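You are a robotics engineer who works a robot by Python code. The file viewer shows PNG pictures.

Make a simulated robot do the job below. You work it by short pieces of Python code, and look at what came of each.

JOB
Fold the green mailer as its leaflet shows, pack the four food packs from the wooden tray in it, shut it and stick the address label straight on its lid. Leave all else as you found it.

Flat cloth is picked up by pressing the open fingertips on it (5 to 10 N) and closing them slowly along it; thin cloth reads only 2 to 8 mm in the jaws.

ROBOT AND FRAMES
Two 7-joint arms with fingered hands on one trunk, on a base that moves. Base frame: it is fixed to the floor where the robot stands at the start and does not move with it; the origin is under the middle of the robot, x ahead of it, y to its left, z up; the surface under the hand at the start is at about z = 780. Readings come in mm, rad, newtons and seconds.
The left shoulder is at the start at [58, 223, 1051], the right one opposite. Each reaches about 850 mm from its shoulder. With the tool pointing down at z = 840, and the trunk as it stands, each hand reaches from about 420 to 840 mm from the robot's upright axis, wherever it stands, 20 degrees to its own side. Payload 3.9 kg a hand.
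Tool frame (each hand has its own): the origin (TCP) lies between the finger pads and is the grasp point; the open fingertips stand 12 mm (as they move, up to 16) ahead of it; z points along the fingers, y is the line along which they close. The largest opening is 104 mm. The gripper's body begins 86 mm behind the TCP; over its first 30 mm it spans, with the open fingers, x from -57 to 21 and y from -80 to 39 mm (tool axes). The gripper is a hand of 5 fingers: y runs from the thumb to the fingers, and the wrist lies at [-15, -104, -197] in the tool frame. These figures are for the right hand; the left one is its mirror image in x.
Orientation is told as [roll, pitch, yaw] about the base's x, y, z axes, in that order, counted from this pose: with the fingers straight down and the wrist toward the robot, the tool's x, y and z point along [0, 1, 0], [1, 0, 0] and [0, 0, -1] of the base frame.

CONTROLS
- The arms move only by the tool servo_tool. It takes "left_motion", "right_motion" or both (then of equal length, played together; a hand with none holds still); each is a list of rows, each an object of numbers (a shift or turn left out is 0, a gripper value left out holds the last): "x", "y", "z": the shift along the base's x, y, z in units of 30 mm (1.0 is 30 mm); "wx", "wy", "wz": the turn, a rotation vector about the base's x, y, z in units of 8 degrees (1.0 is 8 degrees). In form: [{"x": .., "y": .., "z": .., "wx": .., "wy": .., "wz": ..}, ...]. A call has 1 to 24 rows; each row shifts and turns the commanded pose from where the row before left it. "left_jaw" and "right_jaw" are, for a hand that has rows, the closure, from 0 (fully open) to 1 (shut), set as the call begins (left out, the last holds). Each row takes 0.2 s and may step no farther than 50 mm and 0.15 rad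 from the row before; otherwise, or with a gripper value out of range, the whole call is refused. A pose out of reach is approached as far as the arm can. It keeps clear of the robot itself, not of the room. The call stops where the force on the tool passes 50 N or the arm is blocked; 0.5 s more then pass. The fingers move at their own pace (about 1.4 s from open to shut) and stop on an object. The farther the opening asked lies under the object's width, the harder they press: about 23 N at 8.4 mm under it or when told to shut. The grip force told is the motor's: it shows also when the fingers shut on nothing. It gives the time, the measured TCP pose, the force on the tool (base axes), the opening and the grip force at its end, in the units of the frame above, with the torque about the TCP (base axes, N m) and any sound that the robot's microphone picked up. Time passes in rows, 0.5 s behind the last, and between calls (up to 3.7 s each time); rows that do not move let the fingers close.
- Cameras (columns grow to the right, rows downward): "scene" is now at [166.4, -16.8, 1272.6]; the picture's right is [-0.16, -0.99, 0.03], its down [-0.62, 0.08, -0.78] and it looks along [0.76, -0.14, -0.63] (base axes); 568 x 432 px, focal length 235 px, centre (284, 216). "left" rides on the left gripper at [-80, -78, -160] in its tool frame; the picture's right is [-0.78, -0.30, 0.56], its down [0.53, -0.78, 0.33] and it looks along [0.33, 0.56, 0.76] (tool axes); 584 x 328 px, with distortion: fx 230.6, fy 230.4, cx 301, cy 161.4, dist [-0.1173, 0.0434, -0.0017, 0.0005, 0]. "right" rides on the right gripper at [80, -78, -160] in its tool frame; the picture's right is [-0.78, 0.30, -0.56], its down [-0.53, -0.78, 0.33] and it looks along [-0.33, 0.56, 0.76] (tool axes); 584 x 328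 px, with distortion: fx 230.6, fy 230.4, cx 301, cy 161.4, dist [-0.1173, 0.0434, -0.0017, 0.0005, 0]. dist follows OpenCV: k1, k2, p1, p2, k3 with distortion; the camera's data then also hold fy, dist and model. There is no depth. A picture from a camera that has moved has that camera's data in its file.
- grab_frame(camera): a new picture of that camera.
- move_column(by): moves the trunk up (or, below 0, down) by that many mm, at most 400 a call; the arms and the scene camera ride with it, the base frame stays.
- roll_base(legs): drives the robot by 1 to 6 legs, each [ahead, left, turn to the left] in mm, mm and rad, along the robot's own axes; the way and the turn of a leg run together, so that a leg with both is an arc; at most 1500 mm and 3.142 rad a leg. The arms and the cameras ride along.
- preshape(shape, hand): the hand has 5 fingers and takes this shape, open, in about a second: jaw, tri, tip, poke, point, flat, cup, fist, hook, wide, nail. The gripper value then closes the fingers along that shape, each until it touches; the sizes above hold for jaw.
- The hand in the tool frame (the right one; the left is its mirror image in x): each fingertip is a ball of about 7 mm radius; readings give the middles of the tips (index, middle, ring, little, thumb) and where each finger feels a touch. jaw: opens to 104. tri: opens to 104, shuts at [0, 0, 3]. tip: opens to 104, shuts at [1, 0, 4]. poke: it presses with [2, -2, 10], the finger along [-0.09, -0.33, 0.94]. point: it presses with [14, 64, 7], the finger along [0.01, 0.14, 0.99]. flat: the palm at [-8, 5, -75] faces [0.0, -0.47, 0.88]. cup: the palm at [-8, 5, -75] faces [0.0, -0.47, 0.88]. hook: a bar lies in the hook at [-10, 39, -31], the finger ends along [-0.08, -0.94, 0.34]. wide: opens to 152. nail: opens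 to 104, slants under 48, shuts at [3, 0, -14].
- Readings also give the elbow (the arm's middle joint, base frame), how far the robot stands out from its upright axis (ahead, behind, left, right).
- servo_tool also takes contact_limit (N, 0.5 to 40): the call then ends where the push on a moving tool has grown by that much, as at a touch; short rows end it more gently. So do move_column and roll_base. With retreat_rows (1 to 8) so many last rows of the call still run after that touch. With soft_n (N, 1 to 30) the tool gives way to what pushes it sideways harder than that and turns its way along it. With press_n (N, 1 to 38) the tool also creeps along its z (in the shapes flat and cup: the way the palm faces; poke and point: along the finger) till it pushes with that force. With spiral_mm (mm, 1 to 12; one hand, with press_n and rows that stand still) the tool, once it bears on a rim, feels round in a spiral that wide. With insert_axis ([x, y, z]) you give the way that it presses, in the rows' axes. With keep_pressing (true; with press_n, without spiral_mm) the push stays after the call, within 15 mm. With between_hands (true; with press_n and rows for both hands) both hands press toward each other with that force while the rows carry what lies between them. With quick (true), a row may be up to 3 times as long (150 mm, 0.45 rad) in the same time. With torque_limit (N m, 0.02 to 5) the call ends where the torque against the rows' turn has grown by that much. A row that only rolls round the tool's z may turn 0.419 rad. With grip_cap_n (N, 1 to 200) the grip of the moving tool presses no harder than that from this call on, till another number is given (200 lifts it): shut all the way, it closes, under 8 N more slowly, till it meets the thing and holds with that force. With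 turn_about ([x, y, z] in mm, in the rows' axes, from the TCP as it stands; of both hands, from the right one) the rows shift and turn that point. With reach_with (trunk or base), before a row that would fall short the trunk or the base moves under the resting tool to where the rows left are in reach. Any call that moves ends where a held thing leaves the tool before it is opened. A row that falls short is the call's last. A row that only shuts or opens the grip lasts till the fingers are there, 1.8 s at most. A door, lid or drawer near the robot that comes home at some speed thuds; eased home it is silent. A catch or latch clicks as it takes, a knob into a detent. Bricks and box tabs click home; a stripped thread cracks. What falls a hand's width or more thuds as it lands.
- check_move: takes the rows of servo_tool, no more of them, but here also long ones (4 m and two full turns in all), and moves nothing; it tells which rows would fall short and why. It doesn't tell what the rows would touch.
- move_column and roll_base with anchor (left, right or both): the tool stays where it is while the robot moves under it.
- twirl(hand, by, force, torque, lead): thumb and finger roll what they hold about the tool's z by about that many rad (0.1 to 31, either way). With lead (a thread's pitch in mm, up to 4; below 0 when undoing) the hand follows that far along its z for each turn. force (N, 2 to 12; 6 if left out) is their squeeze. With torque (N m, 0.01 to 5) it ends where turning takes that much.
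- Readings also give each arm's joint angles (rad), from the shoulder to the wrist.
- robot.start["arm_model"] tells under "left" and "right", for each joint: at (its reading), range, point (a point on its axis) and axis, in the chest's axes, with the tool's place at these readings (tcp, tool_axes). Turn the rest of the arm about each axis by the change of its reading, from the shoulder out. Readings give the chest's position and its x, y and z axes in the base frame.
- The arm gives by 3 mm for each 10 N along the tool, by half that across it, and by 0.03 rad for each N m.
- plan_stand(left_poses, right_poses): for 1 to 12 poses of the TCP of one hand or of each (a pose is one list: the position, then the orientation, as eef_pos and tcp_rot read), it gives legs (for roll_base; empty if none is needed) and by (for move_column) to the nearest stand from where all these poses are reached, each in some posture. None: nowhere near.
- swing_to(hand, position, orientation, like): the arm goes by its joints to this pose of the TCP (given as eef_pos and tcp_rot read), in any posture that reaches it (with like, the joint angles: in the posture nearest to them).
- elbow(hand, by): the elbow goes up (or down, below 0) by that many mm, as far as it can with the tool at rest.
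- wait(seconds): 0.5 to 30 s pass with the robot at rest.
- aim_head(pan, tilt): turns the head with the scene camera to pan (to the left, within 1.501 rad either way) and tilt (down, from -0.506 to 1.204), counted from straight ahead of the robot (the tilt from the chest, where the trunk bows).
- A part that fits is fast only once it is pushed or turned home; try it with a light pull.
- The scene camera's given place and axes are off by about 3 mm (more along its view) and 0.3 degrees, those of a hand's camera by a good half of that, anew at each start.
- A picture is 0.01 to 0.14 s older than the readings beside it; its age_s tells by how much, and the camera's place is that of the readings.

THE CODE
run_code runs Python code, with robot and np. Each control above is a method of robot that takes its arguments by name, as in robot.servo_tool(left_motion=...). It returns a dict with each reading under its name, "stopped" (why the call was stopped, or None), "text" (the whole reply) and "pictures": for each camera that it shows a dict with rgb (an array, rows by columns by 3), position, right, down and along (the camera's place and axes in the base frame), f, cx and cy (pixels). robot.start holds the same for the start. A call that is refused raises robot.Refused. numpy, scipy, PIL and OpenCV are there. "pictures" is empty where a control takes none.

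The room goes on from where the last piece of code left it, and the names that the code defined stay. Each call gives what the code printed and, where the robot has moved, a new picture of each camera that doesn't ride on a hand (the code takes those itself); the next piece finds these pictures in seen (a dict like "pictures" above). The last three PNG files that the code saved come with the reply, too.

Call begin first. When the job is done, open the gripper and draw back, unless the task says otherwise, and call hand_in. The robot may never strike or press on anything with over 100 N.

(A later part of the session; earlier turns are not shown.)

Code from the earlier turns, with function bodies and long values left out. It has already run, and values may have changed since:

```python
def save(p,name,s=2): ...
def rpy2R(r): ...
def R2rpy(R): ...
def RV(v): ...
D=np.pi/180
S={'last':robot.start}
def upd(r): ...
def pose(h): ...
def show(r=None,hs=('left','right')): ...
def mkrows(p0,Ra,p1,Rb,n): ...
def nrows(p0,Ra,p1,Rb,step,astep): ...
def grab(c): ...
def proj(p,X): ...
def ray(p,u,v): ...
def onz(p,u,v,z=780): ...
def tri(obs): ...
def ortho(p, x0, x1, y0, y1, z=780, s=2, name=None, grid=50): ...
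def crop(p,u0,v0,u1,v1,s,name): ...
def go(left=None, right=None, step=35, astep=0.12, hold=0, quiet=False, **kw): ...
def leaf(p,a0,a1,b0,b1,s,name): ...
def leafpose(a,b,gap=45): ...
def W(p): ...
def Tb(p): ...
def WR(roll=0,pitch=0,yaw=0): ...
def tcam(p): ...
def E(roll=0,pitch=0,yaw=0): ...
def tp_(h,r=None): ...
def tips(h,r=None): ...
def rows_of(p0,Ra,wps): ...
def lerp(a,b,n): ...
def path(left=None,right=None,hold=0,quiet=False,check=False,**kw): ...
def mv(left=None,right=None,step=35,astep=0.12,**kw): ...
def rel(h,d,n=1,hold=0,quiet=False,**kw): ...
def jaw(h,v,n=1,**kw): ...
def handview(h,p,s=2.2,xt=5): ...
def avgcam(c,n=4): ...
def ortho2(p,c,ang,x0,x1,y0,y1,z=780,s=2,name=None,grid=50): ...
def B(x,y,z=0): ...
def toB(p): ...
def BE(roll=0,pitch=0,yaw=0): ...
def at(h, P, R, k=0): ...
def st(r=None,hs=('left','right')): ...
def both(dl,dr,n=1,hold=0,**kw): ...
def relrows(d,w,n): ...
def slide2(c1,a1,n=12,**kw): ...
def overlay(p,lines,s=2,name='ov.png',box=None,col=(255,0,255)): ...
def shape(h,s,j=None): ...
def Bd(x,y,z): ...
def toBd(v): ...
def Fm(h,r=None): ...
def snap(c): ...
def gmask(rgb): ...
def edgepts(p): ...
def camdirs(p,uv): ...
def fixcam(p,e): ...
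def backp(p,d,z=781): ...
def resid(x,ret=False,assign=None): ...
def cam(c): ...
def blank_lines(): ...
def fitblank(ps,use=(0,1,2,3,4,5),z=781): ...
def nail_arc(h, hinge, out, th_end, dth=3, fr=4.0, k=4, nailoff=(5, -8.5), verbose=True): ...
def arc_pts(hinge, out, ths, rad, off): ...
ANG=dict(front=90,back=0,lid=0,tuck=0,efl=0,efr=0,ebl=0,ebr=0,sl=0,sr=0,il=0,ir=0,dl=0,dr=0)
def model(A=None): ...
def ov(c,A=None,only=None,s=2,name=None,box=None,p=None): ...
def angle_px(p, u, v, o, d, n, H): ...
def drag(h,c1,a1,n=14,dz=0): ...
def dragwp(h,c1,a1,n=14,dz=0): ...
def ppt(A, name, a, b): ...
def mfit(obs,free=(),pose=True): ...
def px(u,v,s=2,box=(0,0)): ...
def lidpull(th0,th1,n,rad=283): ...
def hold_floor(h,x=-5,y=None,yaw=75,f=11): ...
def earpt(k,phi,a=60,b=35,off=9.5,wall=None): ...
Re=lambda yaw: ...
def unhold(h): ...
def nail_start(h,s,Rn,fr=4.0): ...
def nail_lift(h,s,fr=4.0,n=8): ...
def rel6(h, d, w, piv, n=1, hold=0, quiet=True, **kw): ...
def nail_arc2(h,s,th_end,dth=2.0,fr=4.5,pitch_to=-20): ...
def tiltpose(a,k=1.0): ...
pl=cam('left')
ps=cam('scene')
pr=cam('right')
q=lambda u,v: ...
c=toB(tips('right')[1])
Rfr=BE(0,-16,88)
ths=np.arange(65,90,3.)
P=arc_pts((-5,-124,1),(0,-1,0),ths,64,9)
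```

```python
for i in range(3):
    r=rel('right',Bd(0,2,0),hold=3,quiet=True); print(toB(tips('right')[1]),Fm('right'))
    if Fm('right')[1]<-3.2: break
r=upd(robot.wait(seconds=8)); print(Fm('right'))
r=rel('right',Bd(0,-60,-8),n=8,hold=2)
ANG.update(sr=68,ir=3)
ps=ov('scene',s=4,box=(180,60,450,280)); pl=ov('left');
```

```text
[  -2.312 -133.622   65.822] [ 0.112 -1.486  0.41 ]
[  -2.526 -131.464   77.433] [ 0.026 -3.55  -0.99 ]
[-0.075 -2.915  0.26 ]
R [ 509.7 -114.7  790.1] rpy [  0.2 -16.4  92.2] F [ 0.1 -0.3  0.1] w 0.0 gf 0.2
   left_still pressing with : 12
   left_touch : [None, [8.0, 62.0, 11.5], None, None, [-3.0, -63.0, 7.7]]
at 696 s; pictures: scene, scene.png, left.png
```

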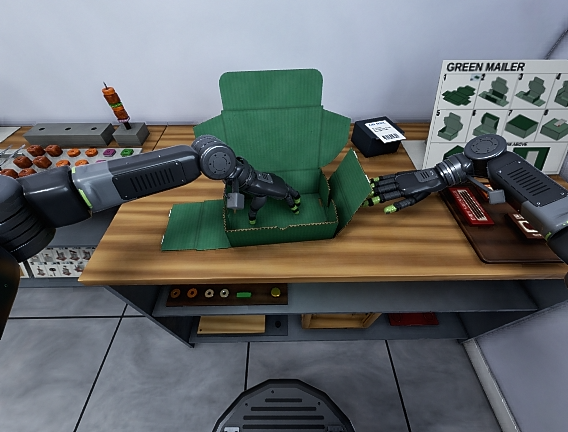

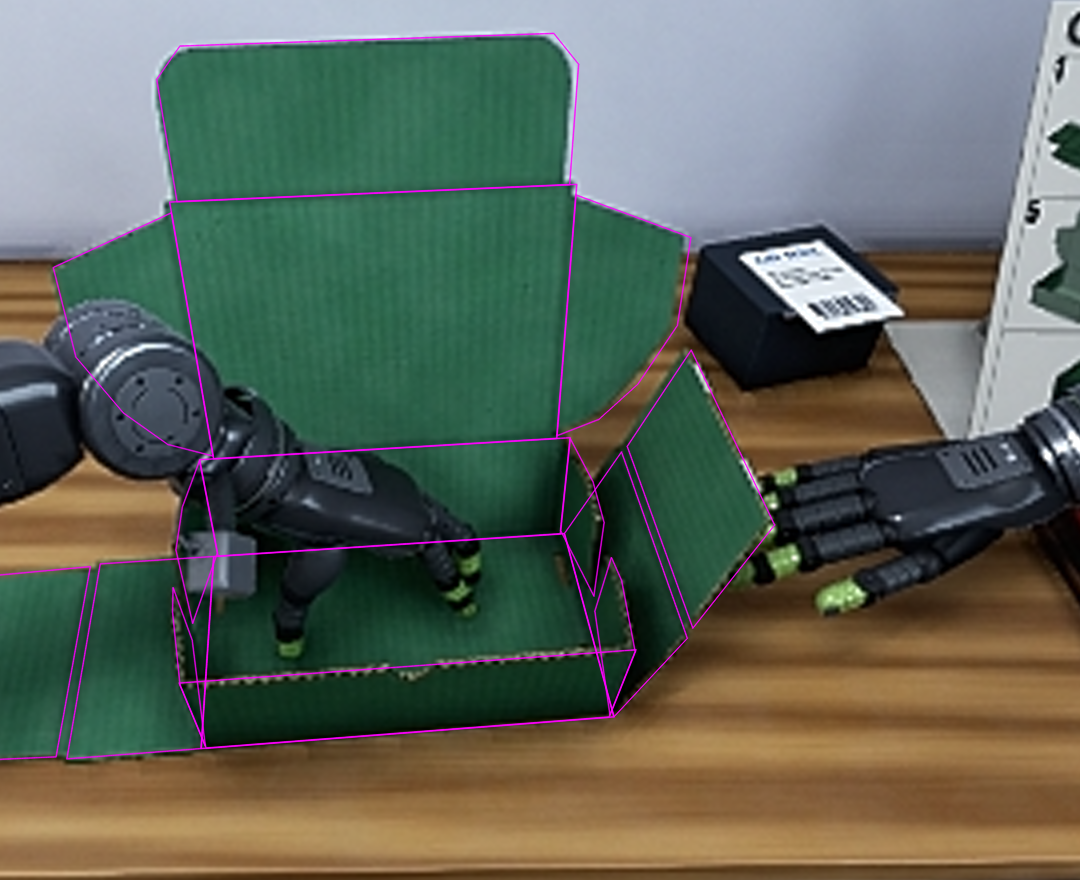

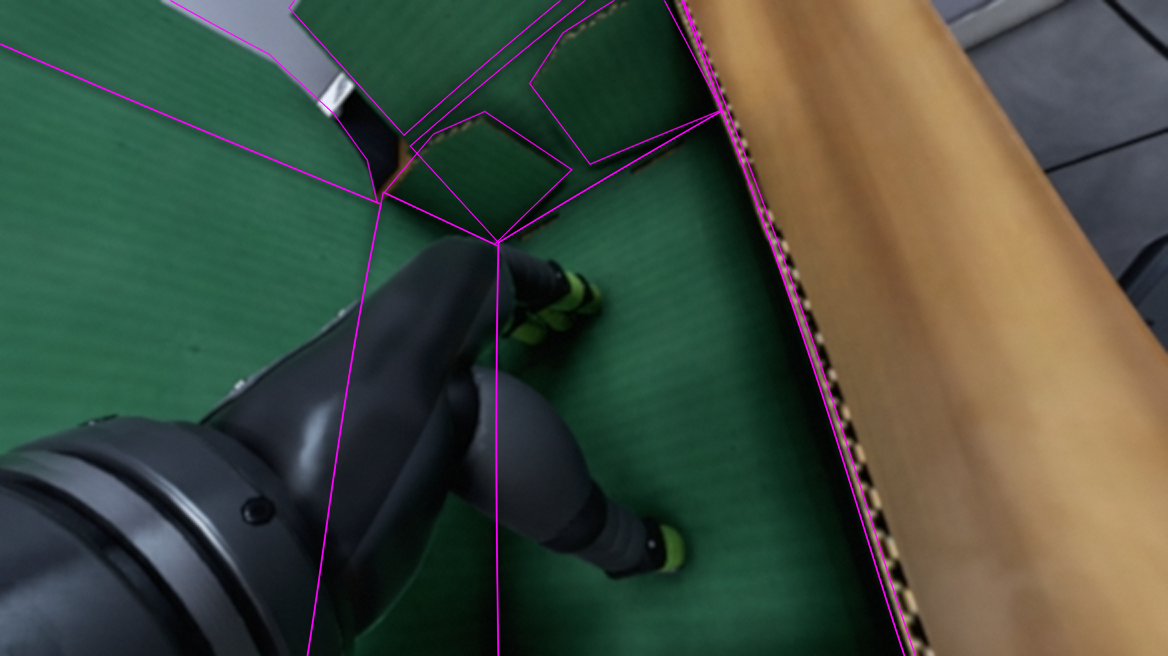

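```python
r=rel('right',Bd(-40,-50,40),n=4,quiet=True)
r=mv(right=(B(-170,-260,140),BE(0,0,40)),quiet=True)
unhold('left')
r=mv(left=(B(-60,400,110),BE(0,-15,-88)),quiet=True)
shape('left','flat',0); shape('right','jaw',0.5)
Rfl=BE(0,-16,-88)
r=mv(left=at('left',B(-45,315,45),Rfl,1),right=(B(-130,-60,135),BE(0,0,0)),quiet=True)
r=mv(left=at('left',B(-45,305,12),Rfl,1),right=(B(-83,-35,110),BE(0,0,0)),step=10,hold=1,quiet=True)
ov('right',name='r1.png')
r=mv(right=(B(-81,-35,52),BE(0,0,0)),step=14,hold=2)
r=jaw('right',1.0,n=8,grip_cap_n=15); st(r); print(r['right_fingertips'])
```

```text
R [429.3 128.9 831.7] rpy [0.1 0.6 4.4] F [ 0.6 -0.1 -0.1] w 51.7 gf 0.0
L [419.2 565.5 749.4] rpy [ -0.3 -15.5 -83.6] F [0.  0.1 0. ] w 96.0 gf 0.0
R [429.2 129.2 831.9] rpy [0.1 0.5 4.6] F [ 0.  -0.   0.1] w 0.1 gf 15.2
   right_touch : [[7.2, -1.7, 5.1], [-10.6, -1.9, 3.9], [-27.5, -3.0, 0.5], None, [-0.3, -4.9, 2.1]]
[[6.2, 2.5, 3.8], [-11.3, 3.1, 3.5], [-27.8, 1.9, 0.4], [-42.8, 1.8, -12.0], [-0.4, -10.6, 3.4]]
at 723 s; pictures: scene, r1.png
```

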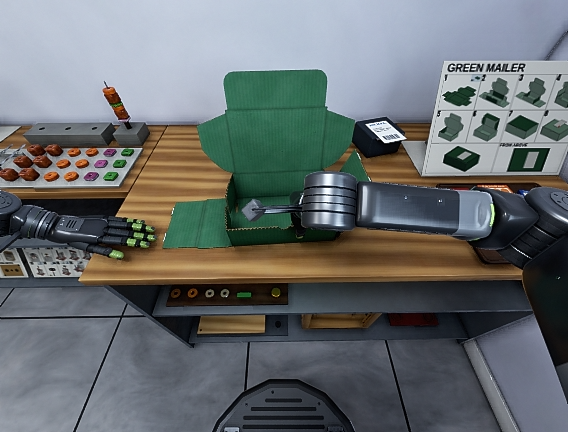

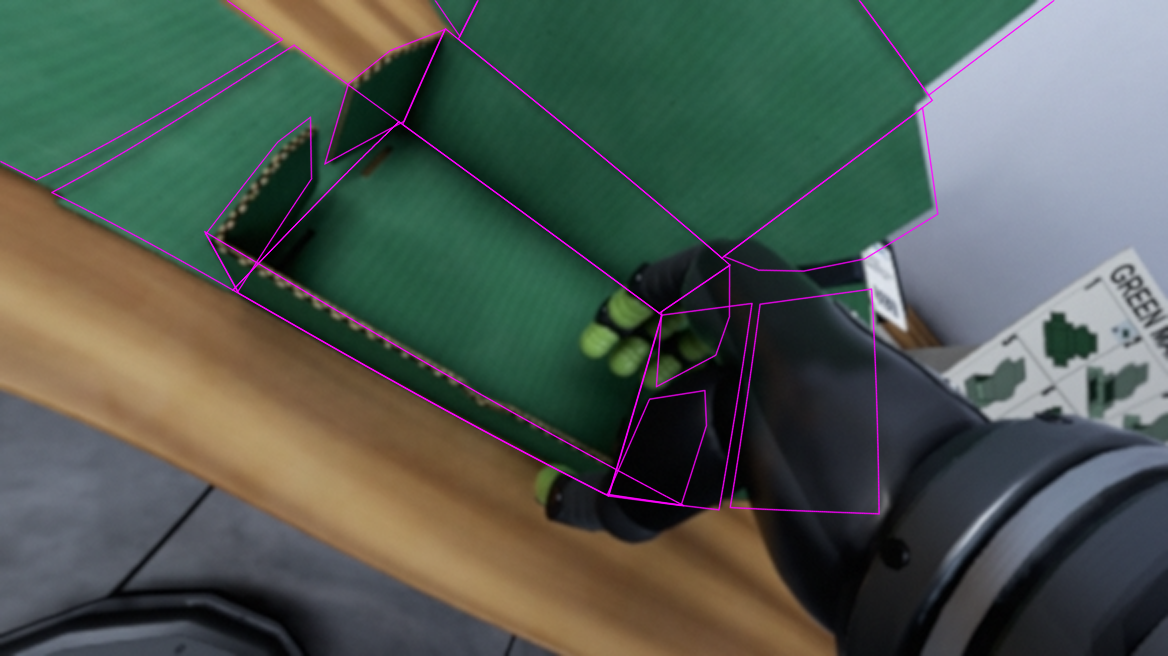

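```python
p0,Ra=tp_('right'); Hh=B(80,0,0); ax=Bd(0,1,0)
r=path(right=[tiltpose(a) for a in np.arange(1.75,14.1,1.75)],hold=2)
save(cam('left'),'l1.png')
r=rel('left',Bd(0,-44,0),n=8,hold=1,contact_limit=2.5)
ps=cam('scene'); crop(ps,90,150,290,280,5,'c.png')
```

```text
R [445.7 132.8 869.8] rpy [ 0.5 14.3  4.8] F [0.1 0.2 0.2] w 0.1 gf 15.3
   right_touch : [[8.9, -0.4, 5.1], [-11.2, -2.1, 4.1], [-28.1, -2.9, 0.8], None, [-0.1, -5.2, 1.6]]
L [421.4 522.  748.9] rpy [ -0.3 -15.5 -83.6] F [ 0.3 -0.3 -0.8] w 96.0 gf 0.2
   right_touch : [[3.6, -0.5, 4.1], [-10.5, -2.3, 4.0], [-26.8, -4.2, -0.1], None, [-1.0, -4.5, 1.5]]
at 728 s; pictures: scene, l1.png, c.png
```

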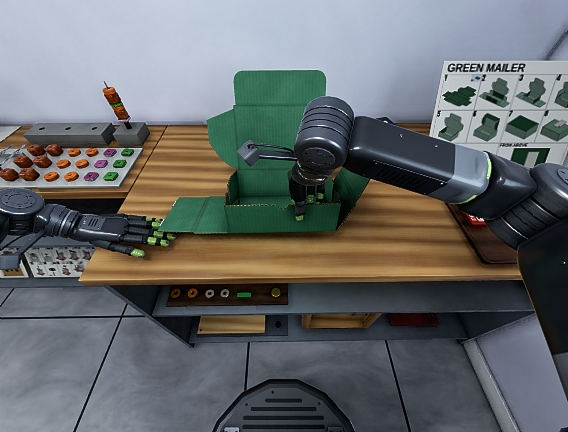

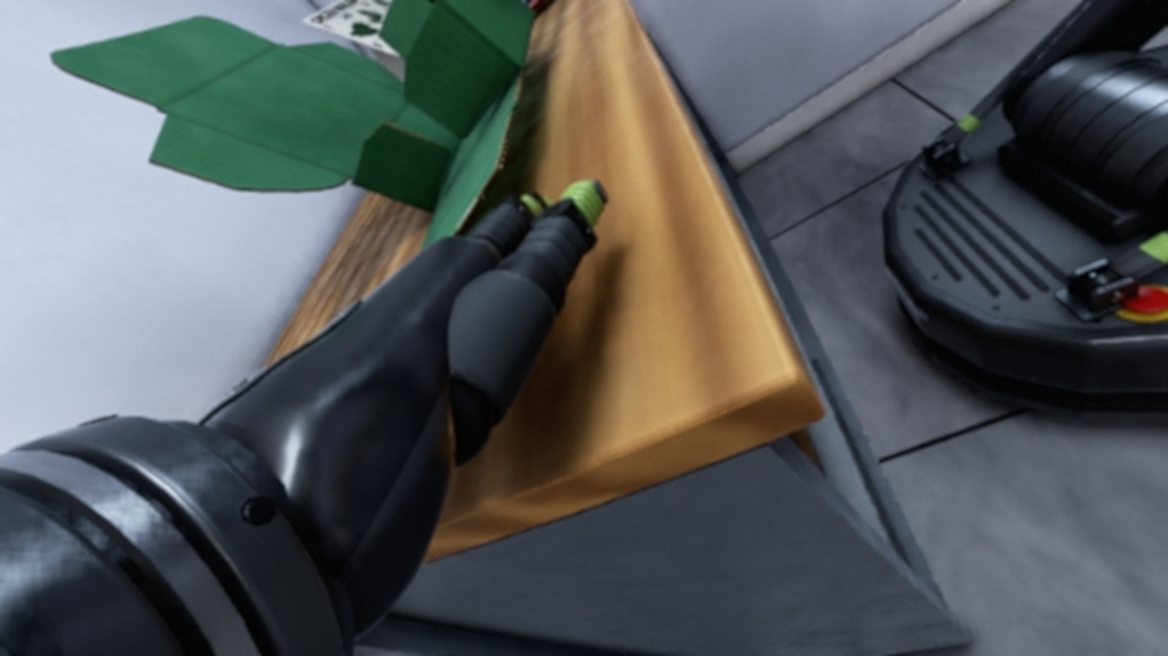

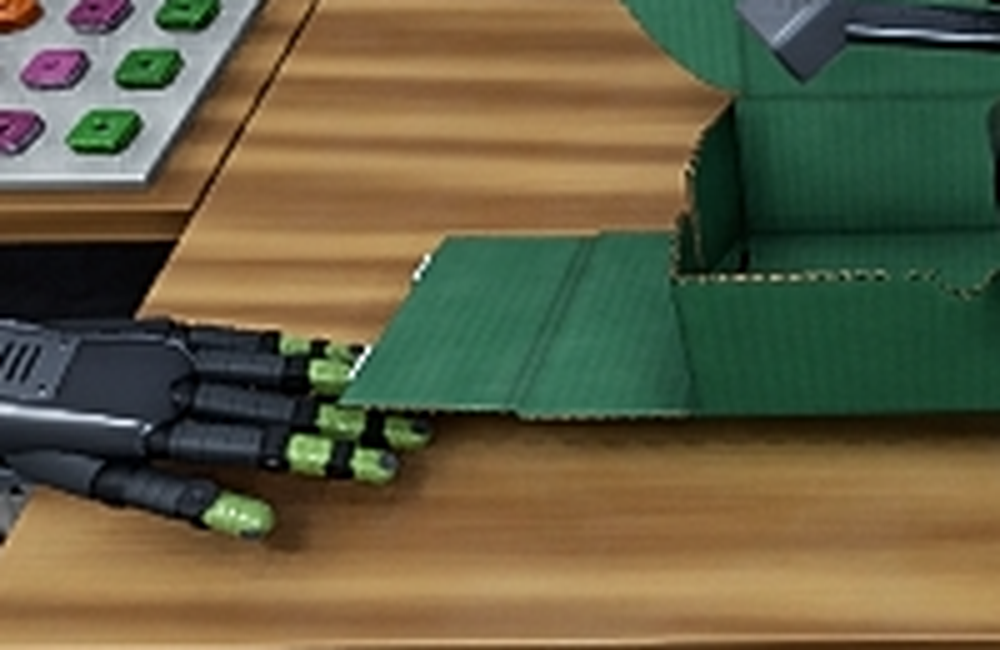

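```python
r=path(right=[tiltpose(a) for a in np.arange(12.25,-0.1,-1.75)],hold=1,quiet=True)
r=rel('left',Bd(28,0,0),n=4,hold=1)
r=jaw('right',0.45,n=6)
r=rel('right',[0,0,70],n=4,quiet=True)
r=mv(right=(B(-40,-40,150),BE(0,0,50)),quiet=True)
shape('right','jaw',0)
ps=cam('scene'); pr=cam('right')
ov('scene',dict(sl=10),s=4,box=(140,60,450,280),p=ps); ov('right',dict(sl=10),p=pr);
```

```text
L [449.  524.1 749.9] rpy [ -0.2 -15.4 -83.6] F [-0.6 -0.3  0.6] w 96.0 gf 0.2
   left_touch : [[-7.1, 94.0, -35.4], None, None, None, None]
   right_touch : [[6.1, -0.6, 5.1], [-9.9, -3.0, 4.1], [-27.0, -5.1, 0.1], None, [-1.4, -4.9, 2.5]]
at 740 s; pictures: scene, scene.png, right.png
```

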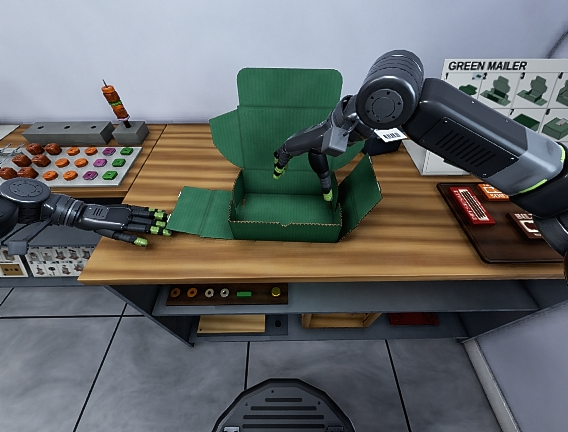

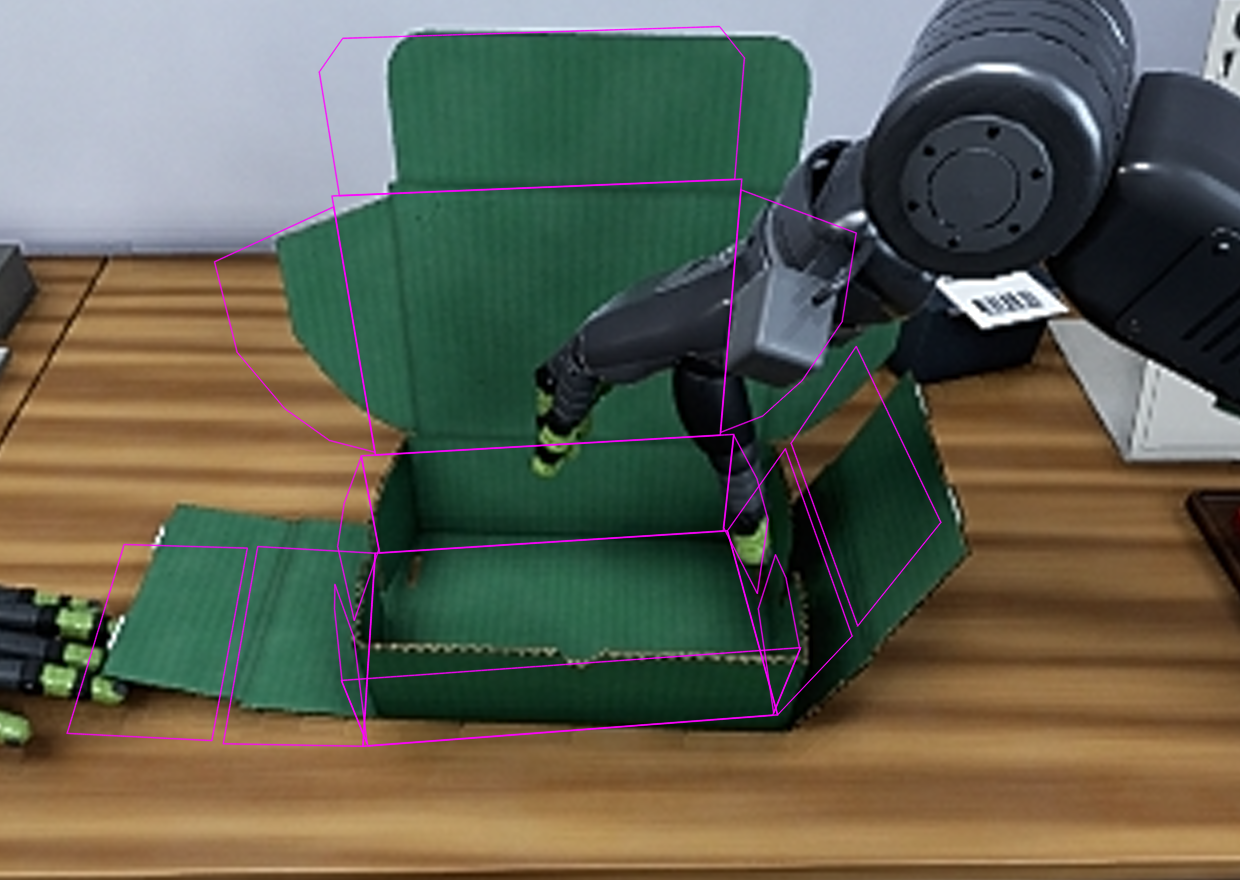

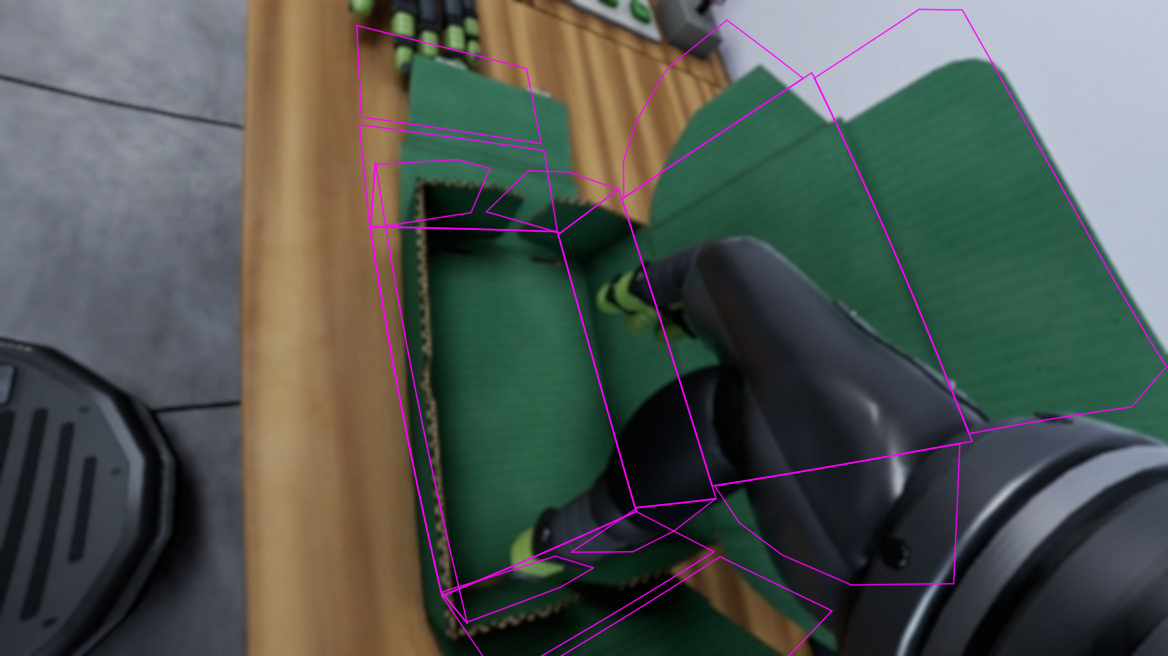

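```python
mfit([(ps,*q(415,571),'base',42,116.5),(ps,*q(790,729),'base',-80,-124),(ps,*q(370,716),'base',-80,124),(ps,*q(358,645),'front',79,121),(ps,*q(806,659),'front',79,-121),(pr,*px(547,260),'base',42,116.5),(pr,*px(420,183),'front',79,121),(pr,*px(452,635),'front',79,-121),(ps,*q(390,185),'lid',155.5,112)],free=('front','back'))
hold_floor('right',x=-5,y=-40,f=12)
ps=cam('scene'); pl=cam('left')
ov('scene',dict(sl=12),s=4,box=(140,60,450,280),p=ps); ov('right',dict(sl=12));
```

```text
pose [511.247 156.057  -3.195] {'front': np.float64(85.8), 'back': np.float64(83.9)} res [ 0.5 -0.6 -0.2  0.5  1.2  0.2 -0.8 -0.7  1.1 -0.5  0.4  0.5 -0.1 -4.6  0.9  1.8 -0.1 -0. ]
STOPPED: stopped in row 5 (right hand): the force on the tool changed by as much as was asked; the commanded pose now l
R [505.2 114.8 793.3] rpy [-0.2 -1.1 71.8] F [ 0.2 -0.1  0.6] w 98.4 gf 0.0
   left_touch : [None, None, [31.7, 97.8, -32.2], None, None]
   right_touch : [None, [-8.0, 62.5, 11.5], None, None, None]
R [505.7 115.3 793. ] rpy [-0.5 -1.8 71.9] F [-1.5 -2.1 10.7] w 102.2 gf 0.1
   left_touch : [None, None, [31.4, 97.9, -33.0], None, None]
   right_still pressing with : 12
   right_touch : [None, [-8.3, 61.0, 10.8], None, None, [0.3, -60.0, 7.4]]
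at 747 s; pictures: scene, scene.png, right.png
```

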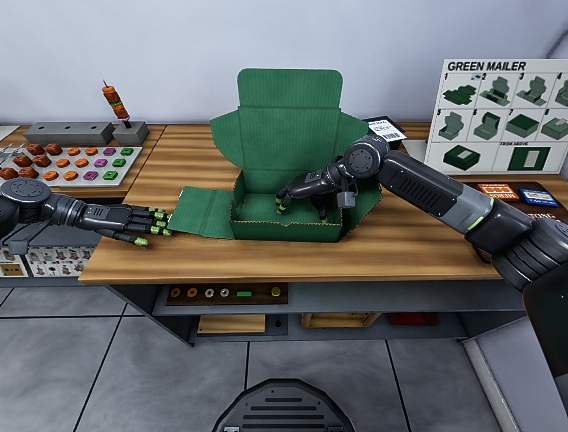

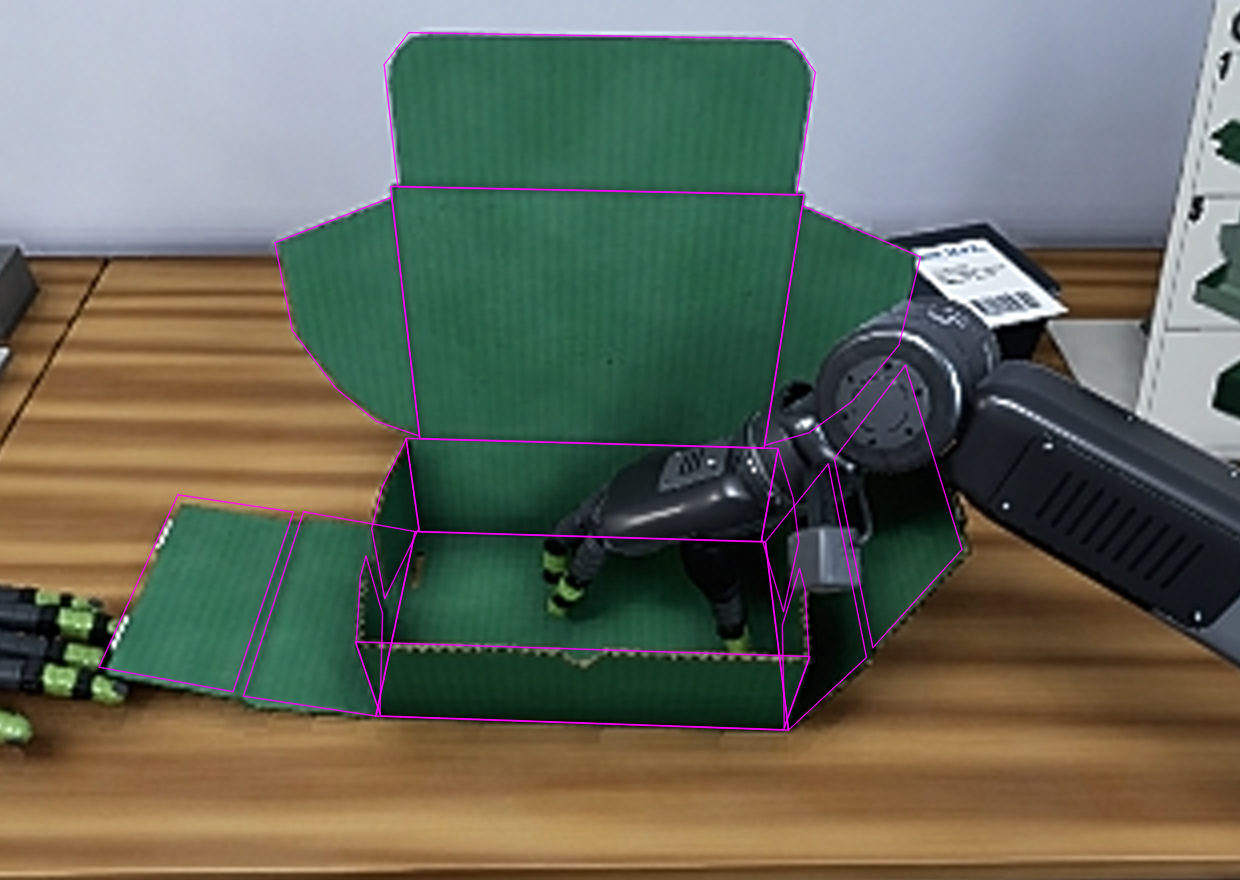

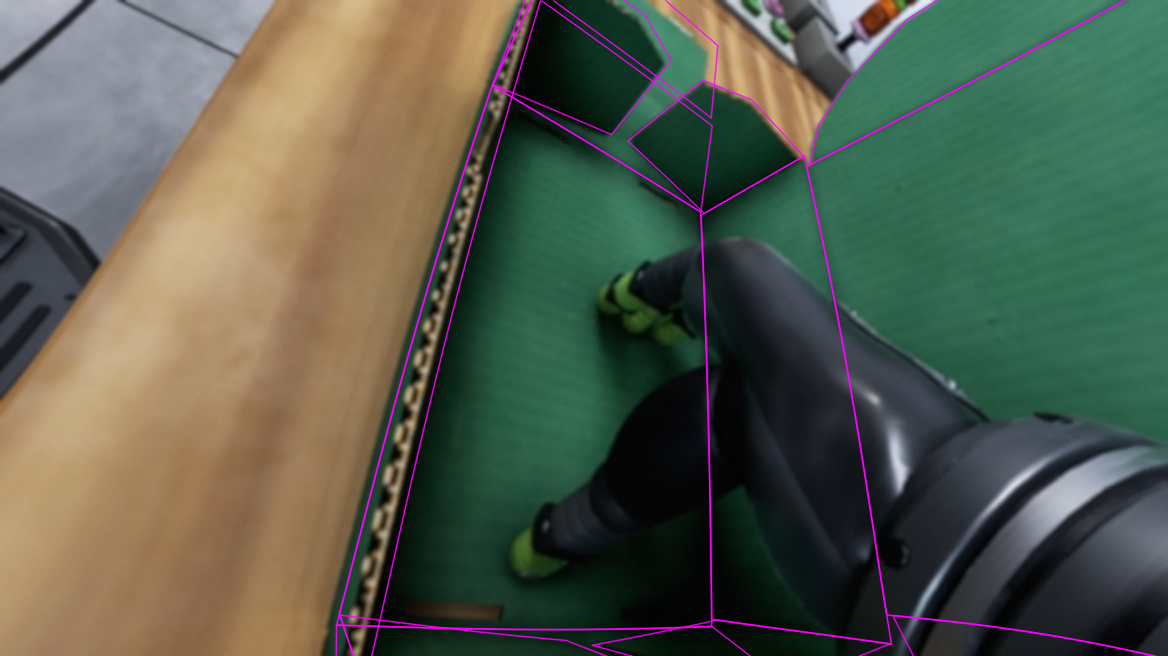

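```python
c=toB(tips('left')[1]); print(c)
Rfl=BE(0,-16,-86)
r0=np.hypot(c[1]-124,c[2])
ths=np.arange(10,89,3.); P=arc_pts((0,124,1),(0,1,0),ths,np.interp(ths,[10,14,25,50],[r0-3,132,110,64]),9)
P=[q_+[np.interp(t,[10,35],[c[0],-5]),0,0] for q_,t in zip(P,ths)]
Rl0=tp_('left')[1]
r=path(left=[at('left',B(*q_),lerp((np.zeros(3),Rl0),(np.zeros(3),Rfl),8)[min(i,7)][1],1) for i,q_ in enumerate(P)],hold=3); print(toB(tips('left')[1]),Fm('left'))
for i in range(3):
    if Fm('left')[1]>2.8: break
    r=rel('left',Bd(0,-1.5,0),hold=3,quiet=True); print(toB(tips('left')[1]),Fm('left'))
ov('scene',dict(sl=90),s=4,box=(140,60,450,280)); ov('right',dict(sl=90));
```

```text
[-56.454 271.106  12.003]
L [503.3 387.5 799.7] rpy [ -0.2 -15.9 -89. ] F [-0.   1.2  0.3] w 0.0 gf 0.2
   left_touch : [None, [6.1, 111.3, -17.7], None, None, None]
   right_still pressing with : 12
   right_touch : [None, [-7.7, 62.0, 11.5], None, None, [2.2, -61.9, 8.3]]
[ -3.777 136.377  63.382] [-0.107  1.236  0.26 ]
[ -5.674 133.786  71.072] [-0.115  1.992  0.65 ]
[ -3.513 132.869  64.424] [0.102 1.904 0.44 ]
[ -4.199 132.332  65.868] [-0.061  4.347  0.41 ]
at 761 s; pictures: scene, scene.png, right.png
```

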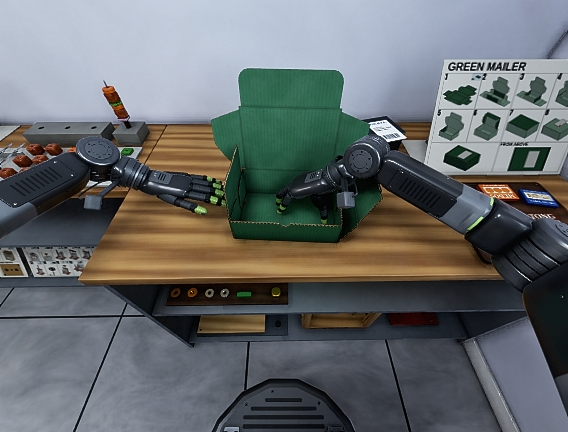

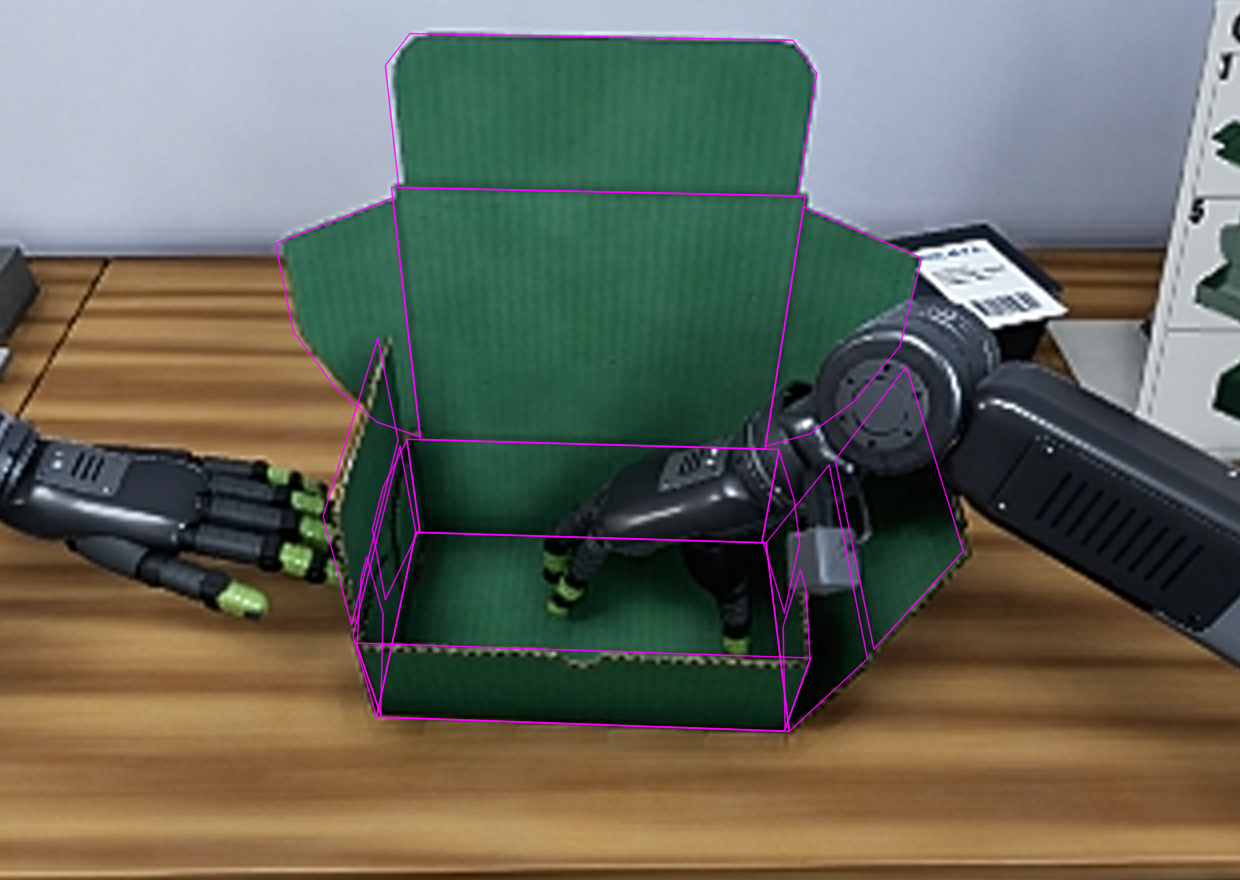

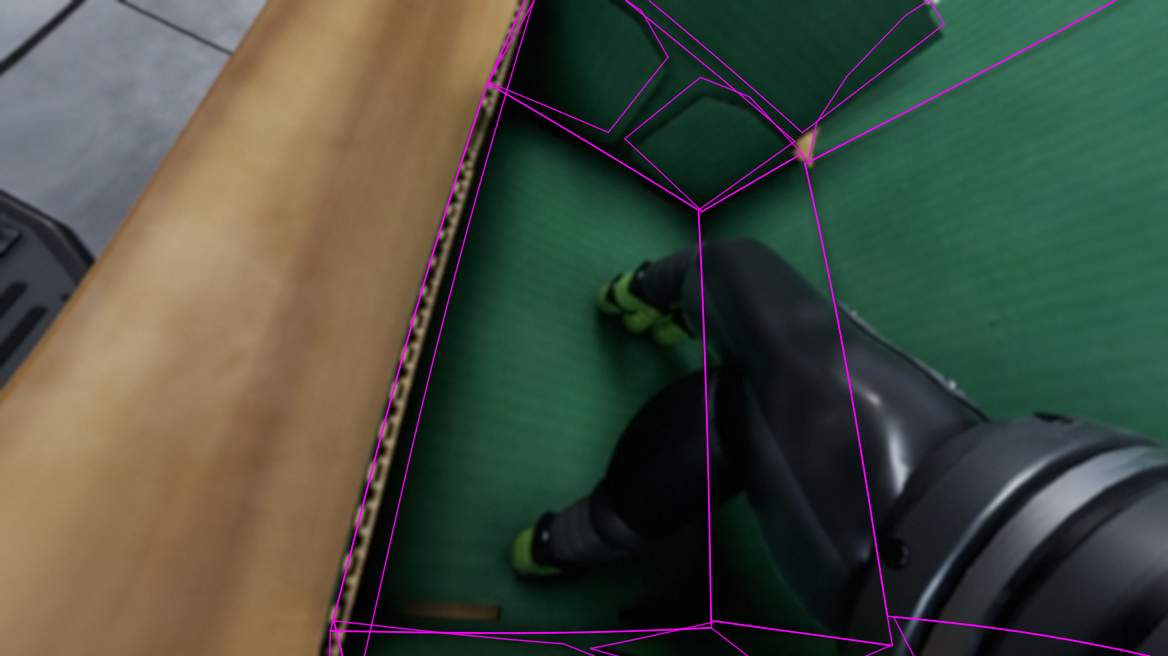

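```python
r=upd(robot.wait(seconds=6))
r=rel('left',Bd(0,75,0),n=6,quiet=True)
r=mv(left=(B(-15,330,130),BE(0,-15,-90)),quiet=True)
shape('left','jaw',0.5); print(S['last']['left_fingertips'])
r=rel('right',[0,0,8],n=2,quiet=True)
r=jaw('right',0.35,n=5)
r=mv(right=(B(-5,-57,19),BE(0,-1,78)),step=10,hold=1,quiet=True)
r=rel('right',[0,0,-10],n=5,contact_limit=3,quiet=True)
r=rel('right',[0,0,0],n=8,press_n=12,keep_pressing=True); print([toB(t) for t in tips('right')])
ANG.update(sl=68,il=3)
pl=ov('left'); ps=ov('scene',s=4,box=(140,60,450,280));
```

```text
[[-6.1, 32.9, 4.8], [10.7, 32.7, 3.8], [28.1, 34.3, -0.2], [43.4, 35.7, -12.7], [0.0, -33.7, 2.8]]
STOPPED: stopped in row 4 (right hand): the force on the tool changed by as much as was asked; the commanded pose now l
R [503.2  98.7 796.2] rpy [-0.2 -1.4 74.5] F [ 0.2 -0.1 -0.4] w 69.7 gf 0.1
   right_touch : [None, None, None, None, [3.9, -47.7, 12.5]]
R [503.4  99.9 794.6] rpy [-0.2 -1.  74.4] F [-0.4  0.4 10.5] w 67.1 gf 0.0
   right_still pressing with : 12
   right_touch : [None, [-7.4, 41.3, 11.6], None, None, [3.9, -47.2, 10.9]]
[array([ -1.419, -14.637,  10.883]), array([ 14.468, -18.742,  11.438]), array([ 32.889, -21.508,  14.934]), array([ 46.686, -23.723,  27.305]), array([-13.999, -98.627,  12.265])]
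at 782 s; pictures: scene, left.png, scene.png
```

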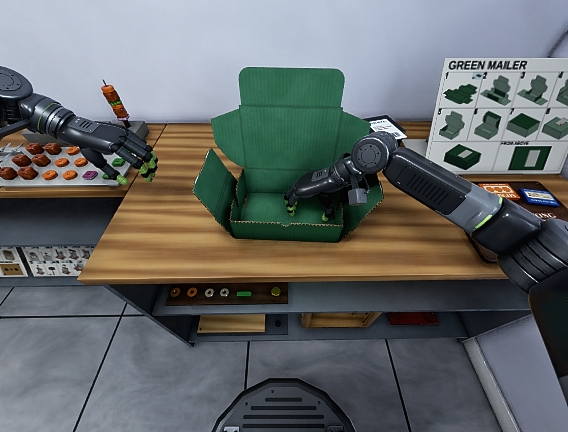

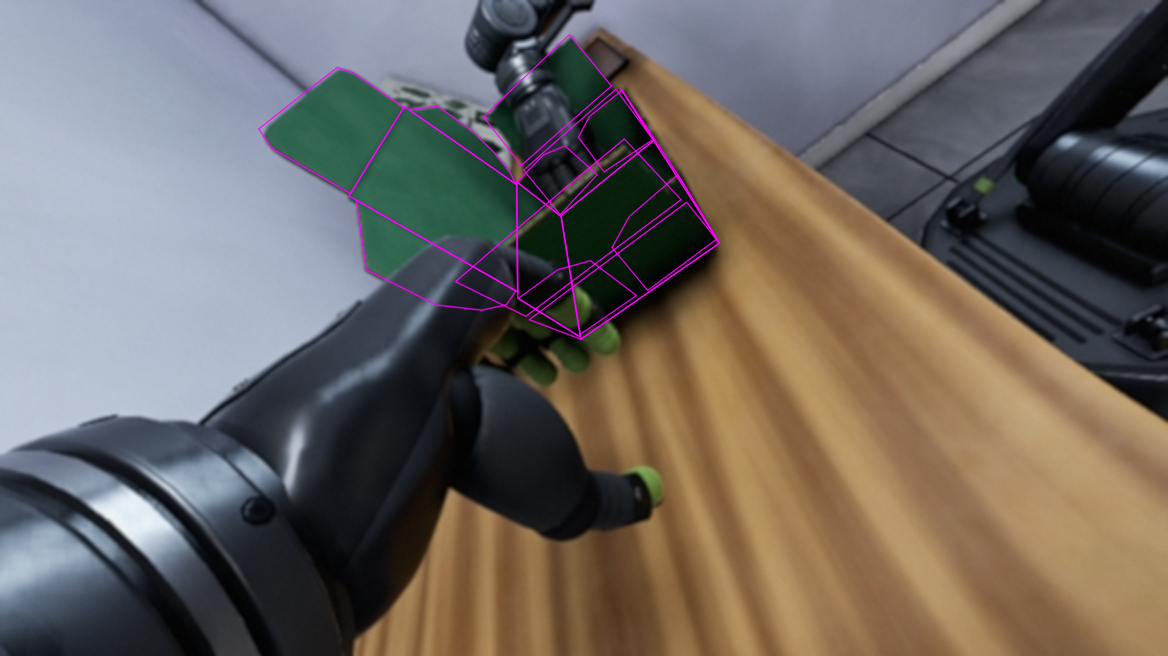

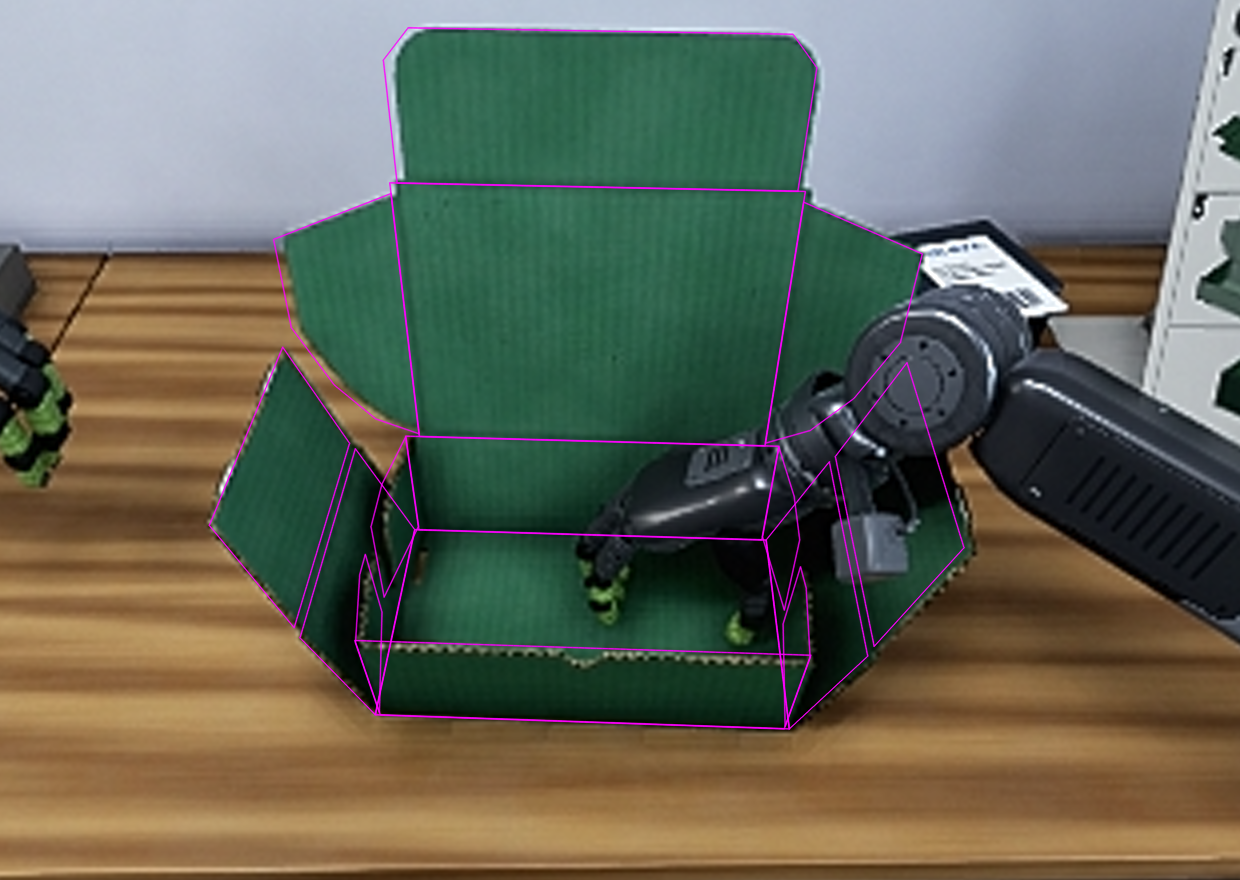

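```python
BX={'c':np.array([510.,154.]),'a':-3.5}
def rollpt(s,psi,rad=56,x=-3,off=9.0):
    er=np.array([0,-s*np.sin(psi*D),np.cos(psi*D)]); et=np.array([0,-s*np.cos(psi*D),-np.sin(psi*D)])
    sp=np.array([0,-s*np.sin(min(psi,90)*0.75*D),np.cos(min(psi,90)*0.75*D)])*5*np.interp(psi,[0,130],[1,1])
    return np.array([x,s*124,79.])+sp+er*rad-et*off
def rollR(s,psi): return BE(0,np.interp(psi,[0,30,90,130],[-22,-22,-5,0]),-s*90)
r=mv(left=at('left',B(-3,215,122),rollR(1,0),1),quiet=True)
r=mv(left=at('left',B(*rollpt(1,0)),rollR(1,0),1),step=10,hold=1)
for seg in (np.arange(6,49,6.),np.arange(54,91,6.)):
    r=path(left=[at('left',B(*rollpt(1,a)),rollR(1,a),1) for a in seg],hold=3); print(toB(tips('left')[1]),Fm('left'),Fm('right'))
ov('scene',dict(sl=90,il=90),s=4,box=(140,60,450,280)); ov('right',dict(sl=90,il=90)); ov('left',dict(sl=90,il=90));
```

```text
L [507.4 320.4 911.7] rpy [ -0.1 -21.7 -93.5] F [-0.6  1.3  1. ] w 52.0 gf 0.0
   left_touch : [None, [11.9, 53.5, -3.9], None, None, None]
   right_still pressing with : 12
   right_touch : [None, None, None, None, [3.2, -47.1, 11.8]]
L [501.4 272.8 902.1] rpy [  0.1 -17.1 -93.6] F [0.1 2.4 0.9] w 52.5 gf 0.0
   left_touch : [[-9.5, 34.1, 12.1], None, None, None, None]
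   right_still pressing with : 12
   right_touch : [None, None, None, None, [4.5, -47.1, 11.1]]
[ -5.228  84.836 127.975] [-0.054  2.406  0.91 ] [-2.156 -0.954 12.5  ]
L [501.9 252.9 872.8] rpy [  0.1  -5.  -93.4] F [-0.6  0.1  2. ] w 53.1 gf 0.0
   left_touch : [None, [8.2, 32.1, 11.2], None, None, None]
   right_still pressing with : 12
   right_touch : [None, None, None, None, [3.8, -45.4, 11.6]]
[-3.304 64.535 91.548] [-0.579  0.039  2.03 ] [-1.237 -0.615 12.32 ]
at 791 s; pictures: scene, scene.png, right.png, left.png
```

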